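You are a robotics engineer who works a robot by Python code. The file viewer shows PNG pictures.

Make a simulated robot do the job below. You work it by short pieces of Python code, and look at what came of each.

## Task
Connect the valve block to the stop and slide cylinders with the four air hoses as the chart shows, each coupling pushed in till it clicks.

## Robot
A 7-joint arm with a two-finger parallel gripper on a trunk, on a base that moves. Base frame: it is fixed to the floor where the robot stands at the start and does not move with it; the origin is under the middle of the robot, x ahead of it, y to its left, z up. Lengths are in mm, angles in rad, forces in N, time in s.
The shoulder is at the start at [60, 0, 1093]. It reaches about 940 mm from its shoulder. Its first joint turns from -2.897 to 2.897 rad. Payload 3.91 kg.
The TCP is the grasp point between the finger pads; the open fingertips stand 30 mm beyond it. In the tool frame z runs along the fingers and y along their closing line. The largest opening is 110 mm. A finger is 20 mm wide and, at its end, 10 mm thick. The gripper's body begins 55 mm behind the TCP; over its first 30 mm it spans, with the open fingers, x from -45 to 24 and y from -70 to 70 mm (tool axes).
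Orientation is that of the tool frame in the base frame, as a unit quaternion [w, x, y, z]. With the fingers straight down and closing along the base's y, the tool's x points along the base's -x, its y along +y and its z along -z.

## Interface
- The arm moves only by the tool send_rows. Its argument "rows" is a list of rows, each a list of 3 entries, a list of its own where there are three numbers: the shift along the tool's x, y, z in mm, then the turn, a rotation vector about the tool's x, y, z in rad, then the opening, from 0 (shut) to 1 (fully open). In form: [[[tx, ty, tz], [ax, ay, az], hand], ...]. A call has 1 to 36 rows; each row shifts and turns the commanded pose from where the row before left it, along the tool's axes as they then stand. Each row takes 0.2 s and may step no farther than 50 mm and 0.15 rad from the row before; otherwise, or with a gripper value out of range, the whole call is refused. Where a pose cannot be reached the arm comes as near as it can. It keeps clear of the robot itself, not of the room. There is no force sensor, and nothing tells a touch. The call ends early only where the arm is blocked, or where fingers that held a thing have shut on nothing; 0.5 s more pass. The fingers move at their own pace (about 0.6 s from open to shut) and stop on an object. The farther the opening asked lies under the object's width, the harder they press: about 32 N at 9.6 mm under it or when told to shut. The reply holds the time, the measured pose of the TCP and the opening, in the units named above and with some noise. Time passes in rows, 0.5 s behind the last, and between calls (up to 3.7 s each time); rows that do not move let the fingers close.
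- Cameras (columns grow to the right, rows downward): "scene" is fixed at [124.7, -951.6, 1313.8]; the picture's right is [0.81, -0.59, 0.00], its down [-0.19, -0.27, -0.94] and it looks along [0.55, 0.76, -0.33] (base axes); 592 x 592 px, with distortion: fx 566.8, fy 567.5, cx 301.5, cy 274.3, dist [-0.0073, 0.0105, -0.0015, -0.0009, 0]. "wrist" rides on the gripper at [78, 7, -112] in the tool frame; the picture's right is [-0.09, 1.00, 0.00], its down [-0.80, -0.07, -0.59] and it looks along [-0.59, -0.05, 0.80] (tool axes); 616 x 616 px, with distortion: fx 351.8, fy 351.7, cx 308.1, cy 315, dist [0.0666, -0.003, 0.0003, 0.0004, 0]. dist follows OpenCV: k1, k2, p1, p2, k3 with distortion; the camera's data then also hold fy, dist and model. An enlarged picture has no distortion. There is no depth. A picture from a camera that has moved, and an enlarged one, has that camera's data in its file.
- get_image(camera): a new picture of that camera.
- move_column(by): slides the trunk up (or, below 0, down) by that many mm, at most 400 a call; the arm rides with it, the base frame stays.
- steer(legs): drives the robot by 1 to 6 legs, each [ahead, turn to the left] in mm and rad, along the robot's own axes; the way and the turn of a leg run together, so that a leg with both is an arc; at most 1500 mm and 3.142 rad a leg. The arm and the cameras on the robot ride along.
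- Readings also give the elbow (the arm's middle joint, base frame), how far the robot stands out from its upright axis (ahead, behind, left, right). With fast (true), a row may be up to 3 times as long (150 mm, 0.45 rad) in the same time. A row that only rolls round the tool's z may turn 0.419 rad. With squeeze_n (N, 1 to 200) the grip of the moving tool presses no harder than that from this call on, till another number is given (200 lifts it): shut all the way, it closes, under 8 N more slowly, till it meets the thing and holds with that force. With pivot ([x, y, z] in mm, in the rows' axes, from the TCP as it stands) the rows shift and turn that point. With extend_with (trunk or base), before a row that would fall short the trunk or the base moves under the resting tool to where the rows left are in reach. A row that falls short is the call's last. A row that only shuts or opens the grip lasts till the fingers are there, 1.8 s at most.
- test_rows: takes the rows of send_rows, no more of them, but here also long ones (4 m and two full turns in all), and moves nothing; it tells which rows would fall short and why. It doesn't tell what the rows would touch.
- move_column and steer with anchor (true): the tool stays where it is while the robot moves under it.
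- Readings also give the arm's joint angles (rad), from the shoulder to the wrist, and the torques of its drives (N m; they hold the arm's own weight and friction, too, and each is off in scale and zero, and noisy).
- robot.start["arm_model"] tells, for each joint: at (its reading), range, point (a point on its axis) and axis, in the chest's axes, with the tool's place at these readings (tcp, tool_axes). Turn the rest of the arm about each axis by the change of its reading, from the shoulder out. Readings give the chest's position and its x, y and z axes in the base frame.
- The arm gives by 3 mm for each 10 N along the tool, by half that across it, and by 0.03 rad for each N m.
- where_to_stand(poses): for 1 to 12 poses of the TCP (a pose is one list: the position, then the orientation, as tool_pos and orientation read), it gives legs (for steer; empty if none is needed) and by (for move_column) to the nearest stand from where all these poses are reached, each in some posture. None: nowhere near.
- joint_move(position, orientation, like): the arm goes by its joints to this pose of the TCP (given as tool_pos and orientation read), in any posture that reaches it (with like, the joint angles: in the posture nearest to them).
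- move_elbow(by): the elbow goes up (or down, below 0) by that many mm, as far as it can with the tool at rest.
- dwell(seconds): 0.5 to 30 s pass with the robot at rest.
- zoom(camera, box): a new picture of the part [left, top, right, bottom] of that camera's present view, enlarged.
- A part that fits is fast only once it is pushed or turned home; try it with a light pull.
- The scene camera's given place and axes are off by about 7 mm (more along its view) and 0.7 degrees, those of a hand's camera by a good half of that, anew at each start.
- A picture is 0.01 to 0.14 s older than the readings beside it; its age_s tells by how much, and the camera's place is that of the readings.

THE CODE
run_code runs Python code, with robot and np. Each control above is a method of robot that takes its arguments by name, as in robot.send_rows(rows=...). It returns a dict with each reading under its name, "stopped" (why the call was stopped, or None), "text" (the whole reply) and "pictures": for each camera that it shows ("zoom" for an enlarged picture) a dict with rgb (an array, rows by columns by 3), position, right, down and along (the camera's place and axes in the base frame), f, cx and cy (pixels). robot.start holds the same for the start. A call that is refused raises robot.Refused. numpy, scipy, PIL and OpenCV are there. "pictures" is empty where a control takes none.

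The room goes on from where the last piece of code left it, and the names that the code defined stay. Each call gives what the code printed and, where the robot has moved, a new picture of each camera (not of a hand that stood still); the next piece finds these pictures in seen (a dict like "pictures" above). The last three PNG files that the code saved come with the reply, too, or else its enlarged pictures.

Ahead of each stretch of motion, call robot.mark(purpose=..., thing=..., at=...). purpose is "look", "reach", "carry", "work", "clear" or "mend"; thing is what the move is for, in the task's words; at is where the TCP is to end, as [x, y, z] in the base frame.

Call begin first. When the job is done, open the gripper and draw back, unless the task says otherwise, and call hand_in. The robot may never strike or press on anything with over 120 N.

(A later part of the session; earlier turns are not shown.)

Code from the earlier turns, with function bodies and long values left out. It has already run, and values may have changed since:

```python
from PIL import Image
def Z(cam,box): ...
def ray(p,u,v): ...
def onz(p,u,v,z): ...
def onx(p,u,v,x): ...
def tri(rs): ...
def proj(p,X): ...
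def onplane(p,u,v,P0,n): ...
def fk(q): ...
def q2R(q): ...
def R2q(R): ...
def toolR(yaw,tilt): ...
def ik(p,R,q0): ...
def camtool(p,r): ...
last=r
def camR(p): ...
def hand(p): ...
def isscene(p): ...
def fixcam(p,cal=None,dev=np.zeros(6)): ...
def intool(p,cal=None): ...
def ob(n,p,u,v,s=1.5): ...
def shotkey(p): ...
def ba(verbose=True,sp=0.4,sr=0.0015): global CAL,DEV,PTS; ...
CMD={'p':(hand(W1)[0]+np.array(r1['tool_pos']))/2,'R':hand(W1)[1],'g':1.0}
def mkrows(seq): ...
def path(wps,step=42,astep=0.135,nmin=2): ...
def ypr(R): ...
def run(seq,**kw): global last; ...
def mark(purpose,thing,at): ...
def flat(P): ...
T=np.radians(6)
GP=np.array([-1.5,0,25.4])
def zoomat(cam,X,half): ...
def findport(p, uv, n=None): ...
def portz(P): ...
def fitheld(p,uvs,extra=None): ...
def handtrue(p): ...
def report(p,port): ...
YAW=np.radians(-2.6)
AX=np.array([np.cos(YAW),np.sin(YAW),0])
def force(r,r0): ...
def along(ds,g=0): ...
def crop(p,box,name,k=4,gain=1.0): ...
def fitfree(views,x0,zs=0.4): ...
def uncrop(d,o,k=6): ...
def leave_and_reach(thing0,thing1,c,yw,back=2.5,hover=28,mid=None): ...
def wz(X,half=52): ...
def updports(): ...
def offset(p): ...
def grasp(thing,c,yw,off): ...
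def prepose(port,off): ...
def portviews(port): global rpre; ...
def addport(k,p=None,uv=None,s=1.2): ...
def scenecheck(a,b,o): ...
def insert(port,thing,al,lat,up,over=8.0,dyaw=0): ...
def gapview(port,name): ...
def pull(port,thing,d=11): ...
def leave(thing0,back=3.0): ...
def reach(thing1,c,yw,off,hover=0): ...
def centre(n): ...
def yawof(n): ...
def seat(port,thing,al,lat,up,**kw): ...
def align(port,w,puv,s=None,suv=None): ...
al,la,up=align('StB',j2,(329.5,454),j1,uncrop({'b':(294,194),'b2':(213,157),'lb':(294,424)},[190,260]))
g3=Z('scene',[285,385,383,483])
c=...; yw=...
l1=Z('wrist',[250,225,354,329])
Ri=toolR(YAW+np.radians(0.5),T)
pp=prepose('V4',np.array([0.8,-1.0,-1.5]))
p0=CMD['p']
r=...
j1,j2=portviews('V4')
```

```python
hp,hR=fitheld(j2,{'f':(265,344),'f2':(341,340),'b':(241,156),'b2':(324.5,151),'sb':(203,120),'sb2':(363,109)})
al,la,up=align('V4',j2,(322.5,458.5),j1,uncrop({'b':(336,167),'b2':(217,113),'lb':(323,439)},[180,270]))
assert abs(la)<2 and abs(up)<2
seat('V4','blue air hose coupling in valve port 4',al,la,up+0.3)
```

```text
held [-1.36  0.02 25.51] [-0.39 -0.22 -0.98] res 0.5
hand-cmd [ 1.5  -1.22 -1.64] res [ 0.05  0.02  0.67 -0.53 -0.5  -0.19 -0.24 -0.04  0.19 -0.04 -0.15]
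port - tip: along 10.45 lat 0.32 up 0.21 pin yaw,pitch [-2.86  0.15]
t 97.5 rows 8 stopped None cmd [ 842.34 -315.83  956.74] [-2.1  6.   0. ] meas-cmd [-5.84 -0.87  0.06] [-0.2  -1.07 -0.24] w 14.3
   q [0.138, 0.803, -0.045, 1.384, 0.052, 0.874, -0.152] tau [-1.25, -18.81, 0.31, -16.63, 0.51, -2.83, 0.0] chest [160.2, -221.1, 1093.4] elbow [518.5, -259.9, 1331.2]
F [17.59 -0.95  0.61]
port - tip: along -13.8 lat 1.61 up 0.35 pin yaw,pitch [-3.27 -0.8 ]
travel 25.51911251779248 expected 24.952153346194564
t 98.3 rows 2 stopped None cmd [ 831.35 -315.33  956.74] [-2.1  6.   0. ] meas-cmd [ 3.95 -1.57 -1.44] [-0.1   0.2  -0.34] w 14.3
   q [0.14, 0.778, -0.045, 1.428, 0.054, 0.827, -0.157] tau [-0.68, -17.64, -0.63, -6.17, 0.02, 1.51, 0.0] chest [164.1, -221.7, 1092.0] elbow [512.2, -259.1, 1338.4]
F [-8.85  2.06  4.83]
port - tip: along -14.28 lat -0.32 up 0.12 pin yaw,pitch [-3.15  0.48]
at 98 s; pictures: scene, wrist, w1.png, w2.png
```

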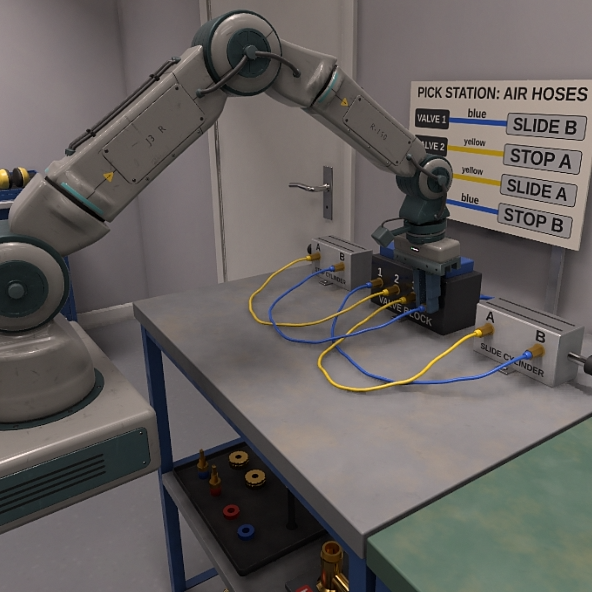

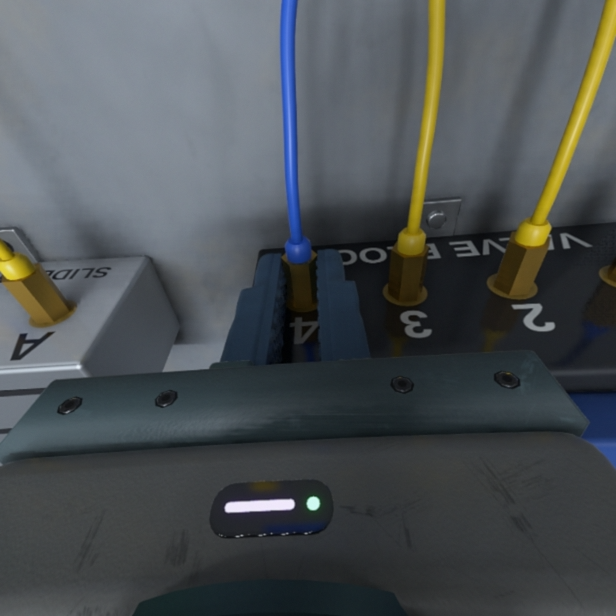

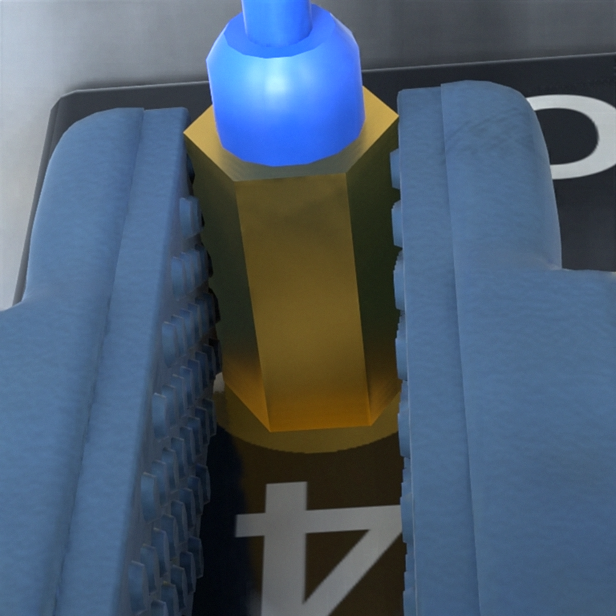

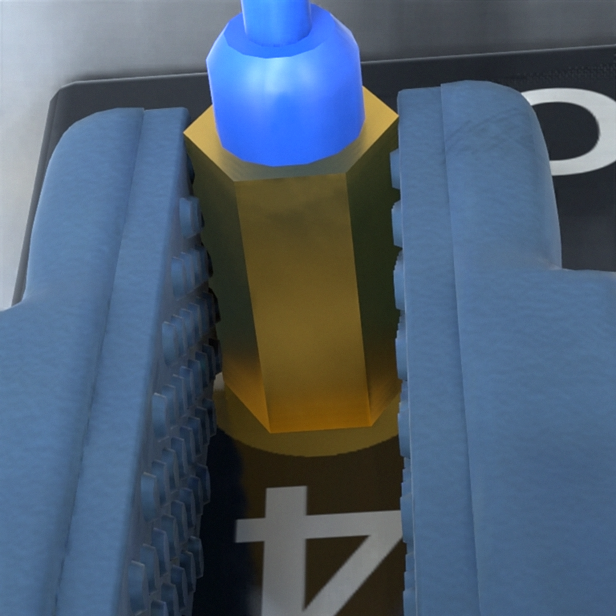

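```python
leave('blue coupling in valve port 4')
pe=np.array([660,-290,1130.])
mark('clear','air hoses',pe)
r=run(path([(CMD['p']+[-40,3,50],None,0.45),(pe,None,1.0)]))
n1=Z('scene',[290,220,450,380]);n2=Z('scene',[455,285,585,415]);n3=Z('scene',[235,150,592,507])
```

```text
t 99.5 rows 4 stopped None cmd [ 828.35 -315.19  986.74] [-2.1  6.   0. ] meas-cmd [ 0.55 -3.01 -0.74] [-0.08 -0.15 -0.  ] w 27.6
   q [0.143, 0.73, -0.044, 1.426, 0.054, 0.887, -0.159] tau [0.23, -15.93, -0.6, -9.27, 0.05, -0.02, 0.01] chest [162.0, -219.8, 1091.7] elbow [500.0, -258.8, 1352.5]
t 101.4 rows 7 stopped None cmd [ 660. -290. 1130.] [-2.1  6.   0. ] meas-cmd [ 1.7 -1.1 -1.4] [-0.19 -0.16  0.  ] w 110.4
   q [0.122, 0.157, -0.054, 1.897, 0.024, 0.986, -0.14] tau [0.48, -8.89, -0.48, -9.72, 0.09, 0.03, -0.04] chest [161.9, -219.7, 1091.7] elbow [318.9, -233.8, 1461.4]
at 101 s; pictures: scene, wrist, 203_zoom.png, 204_zoom.png, 205_zoom.png
```

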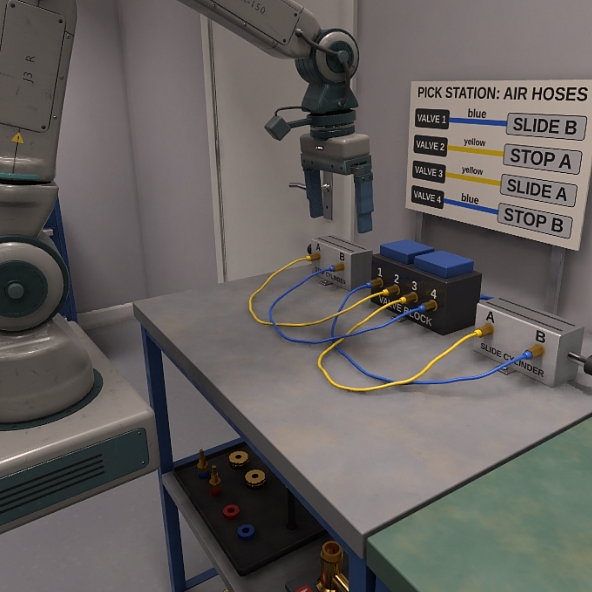

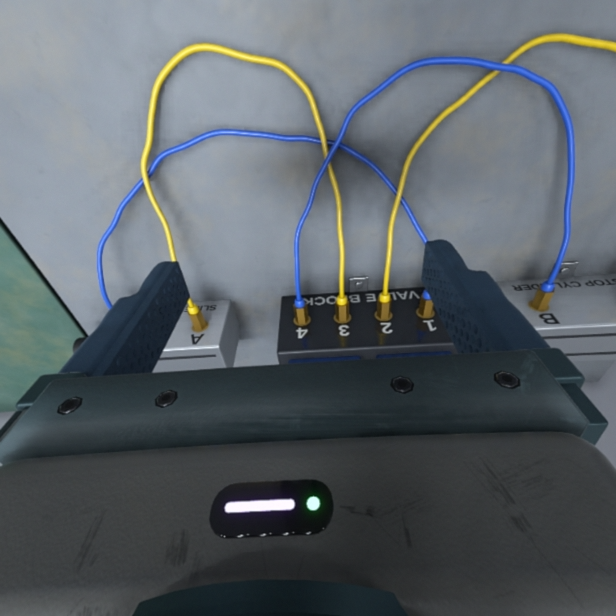

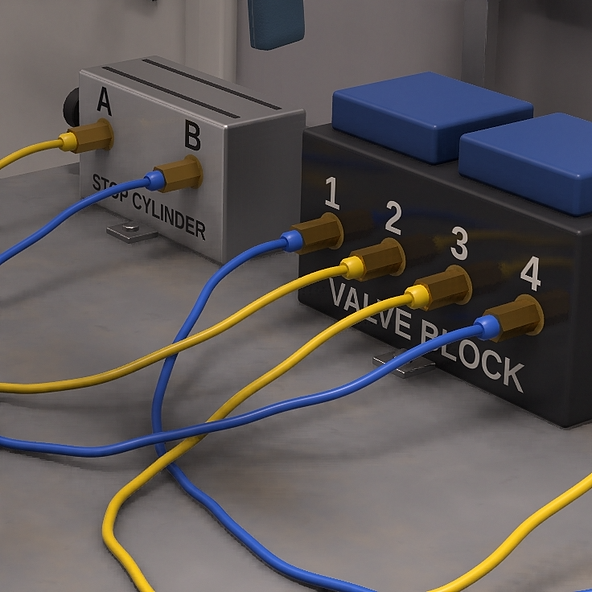

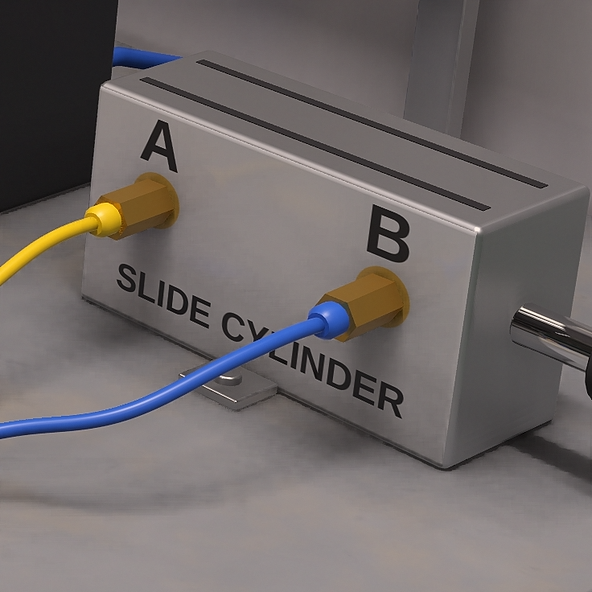

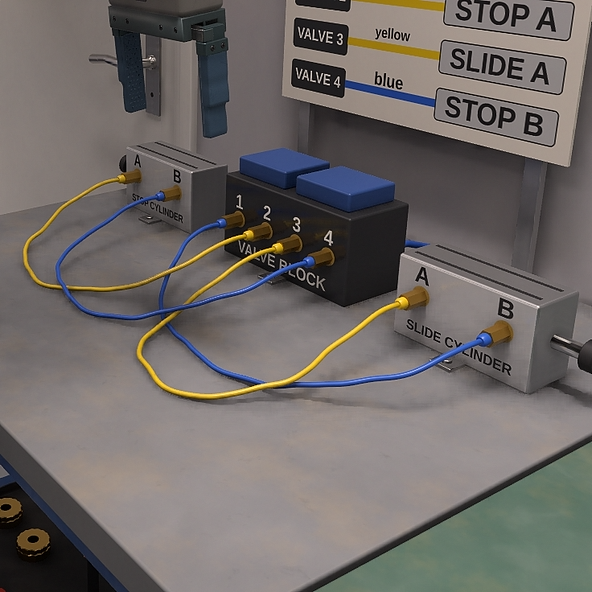

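Request:
hand_in()

```text
Handed in.
```

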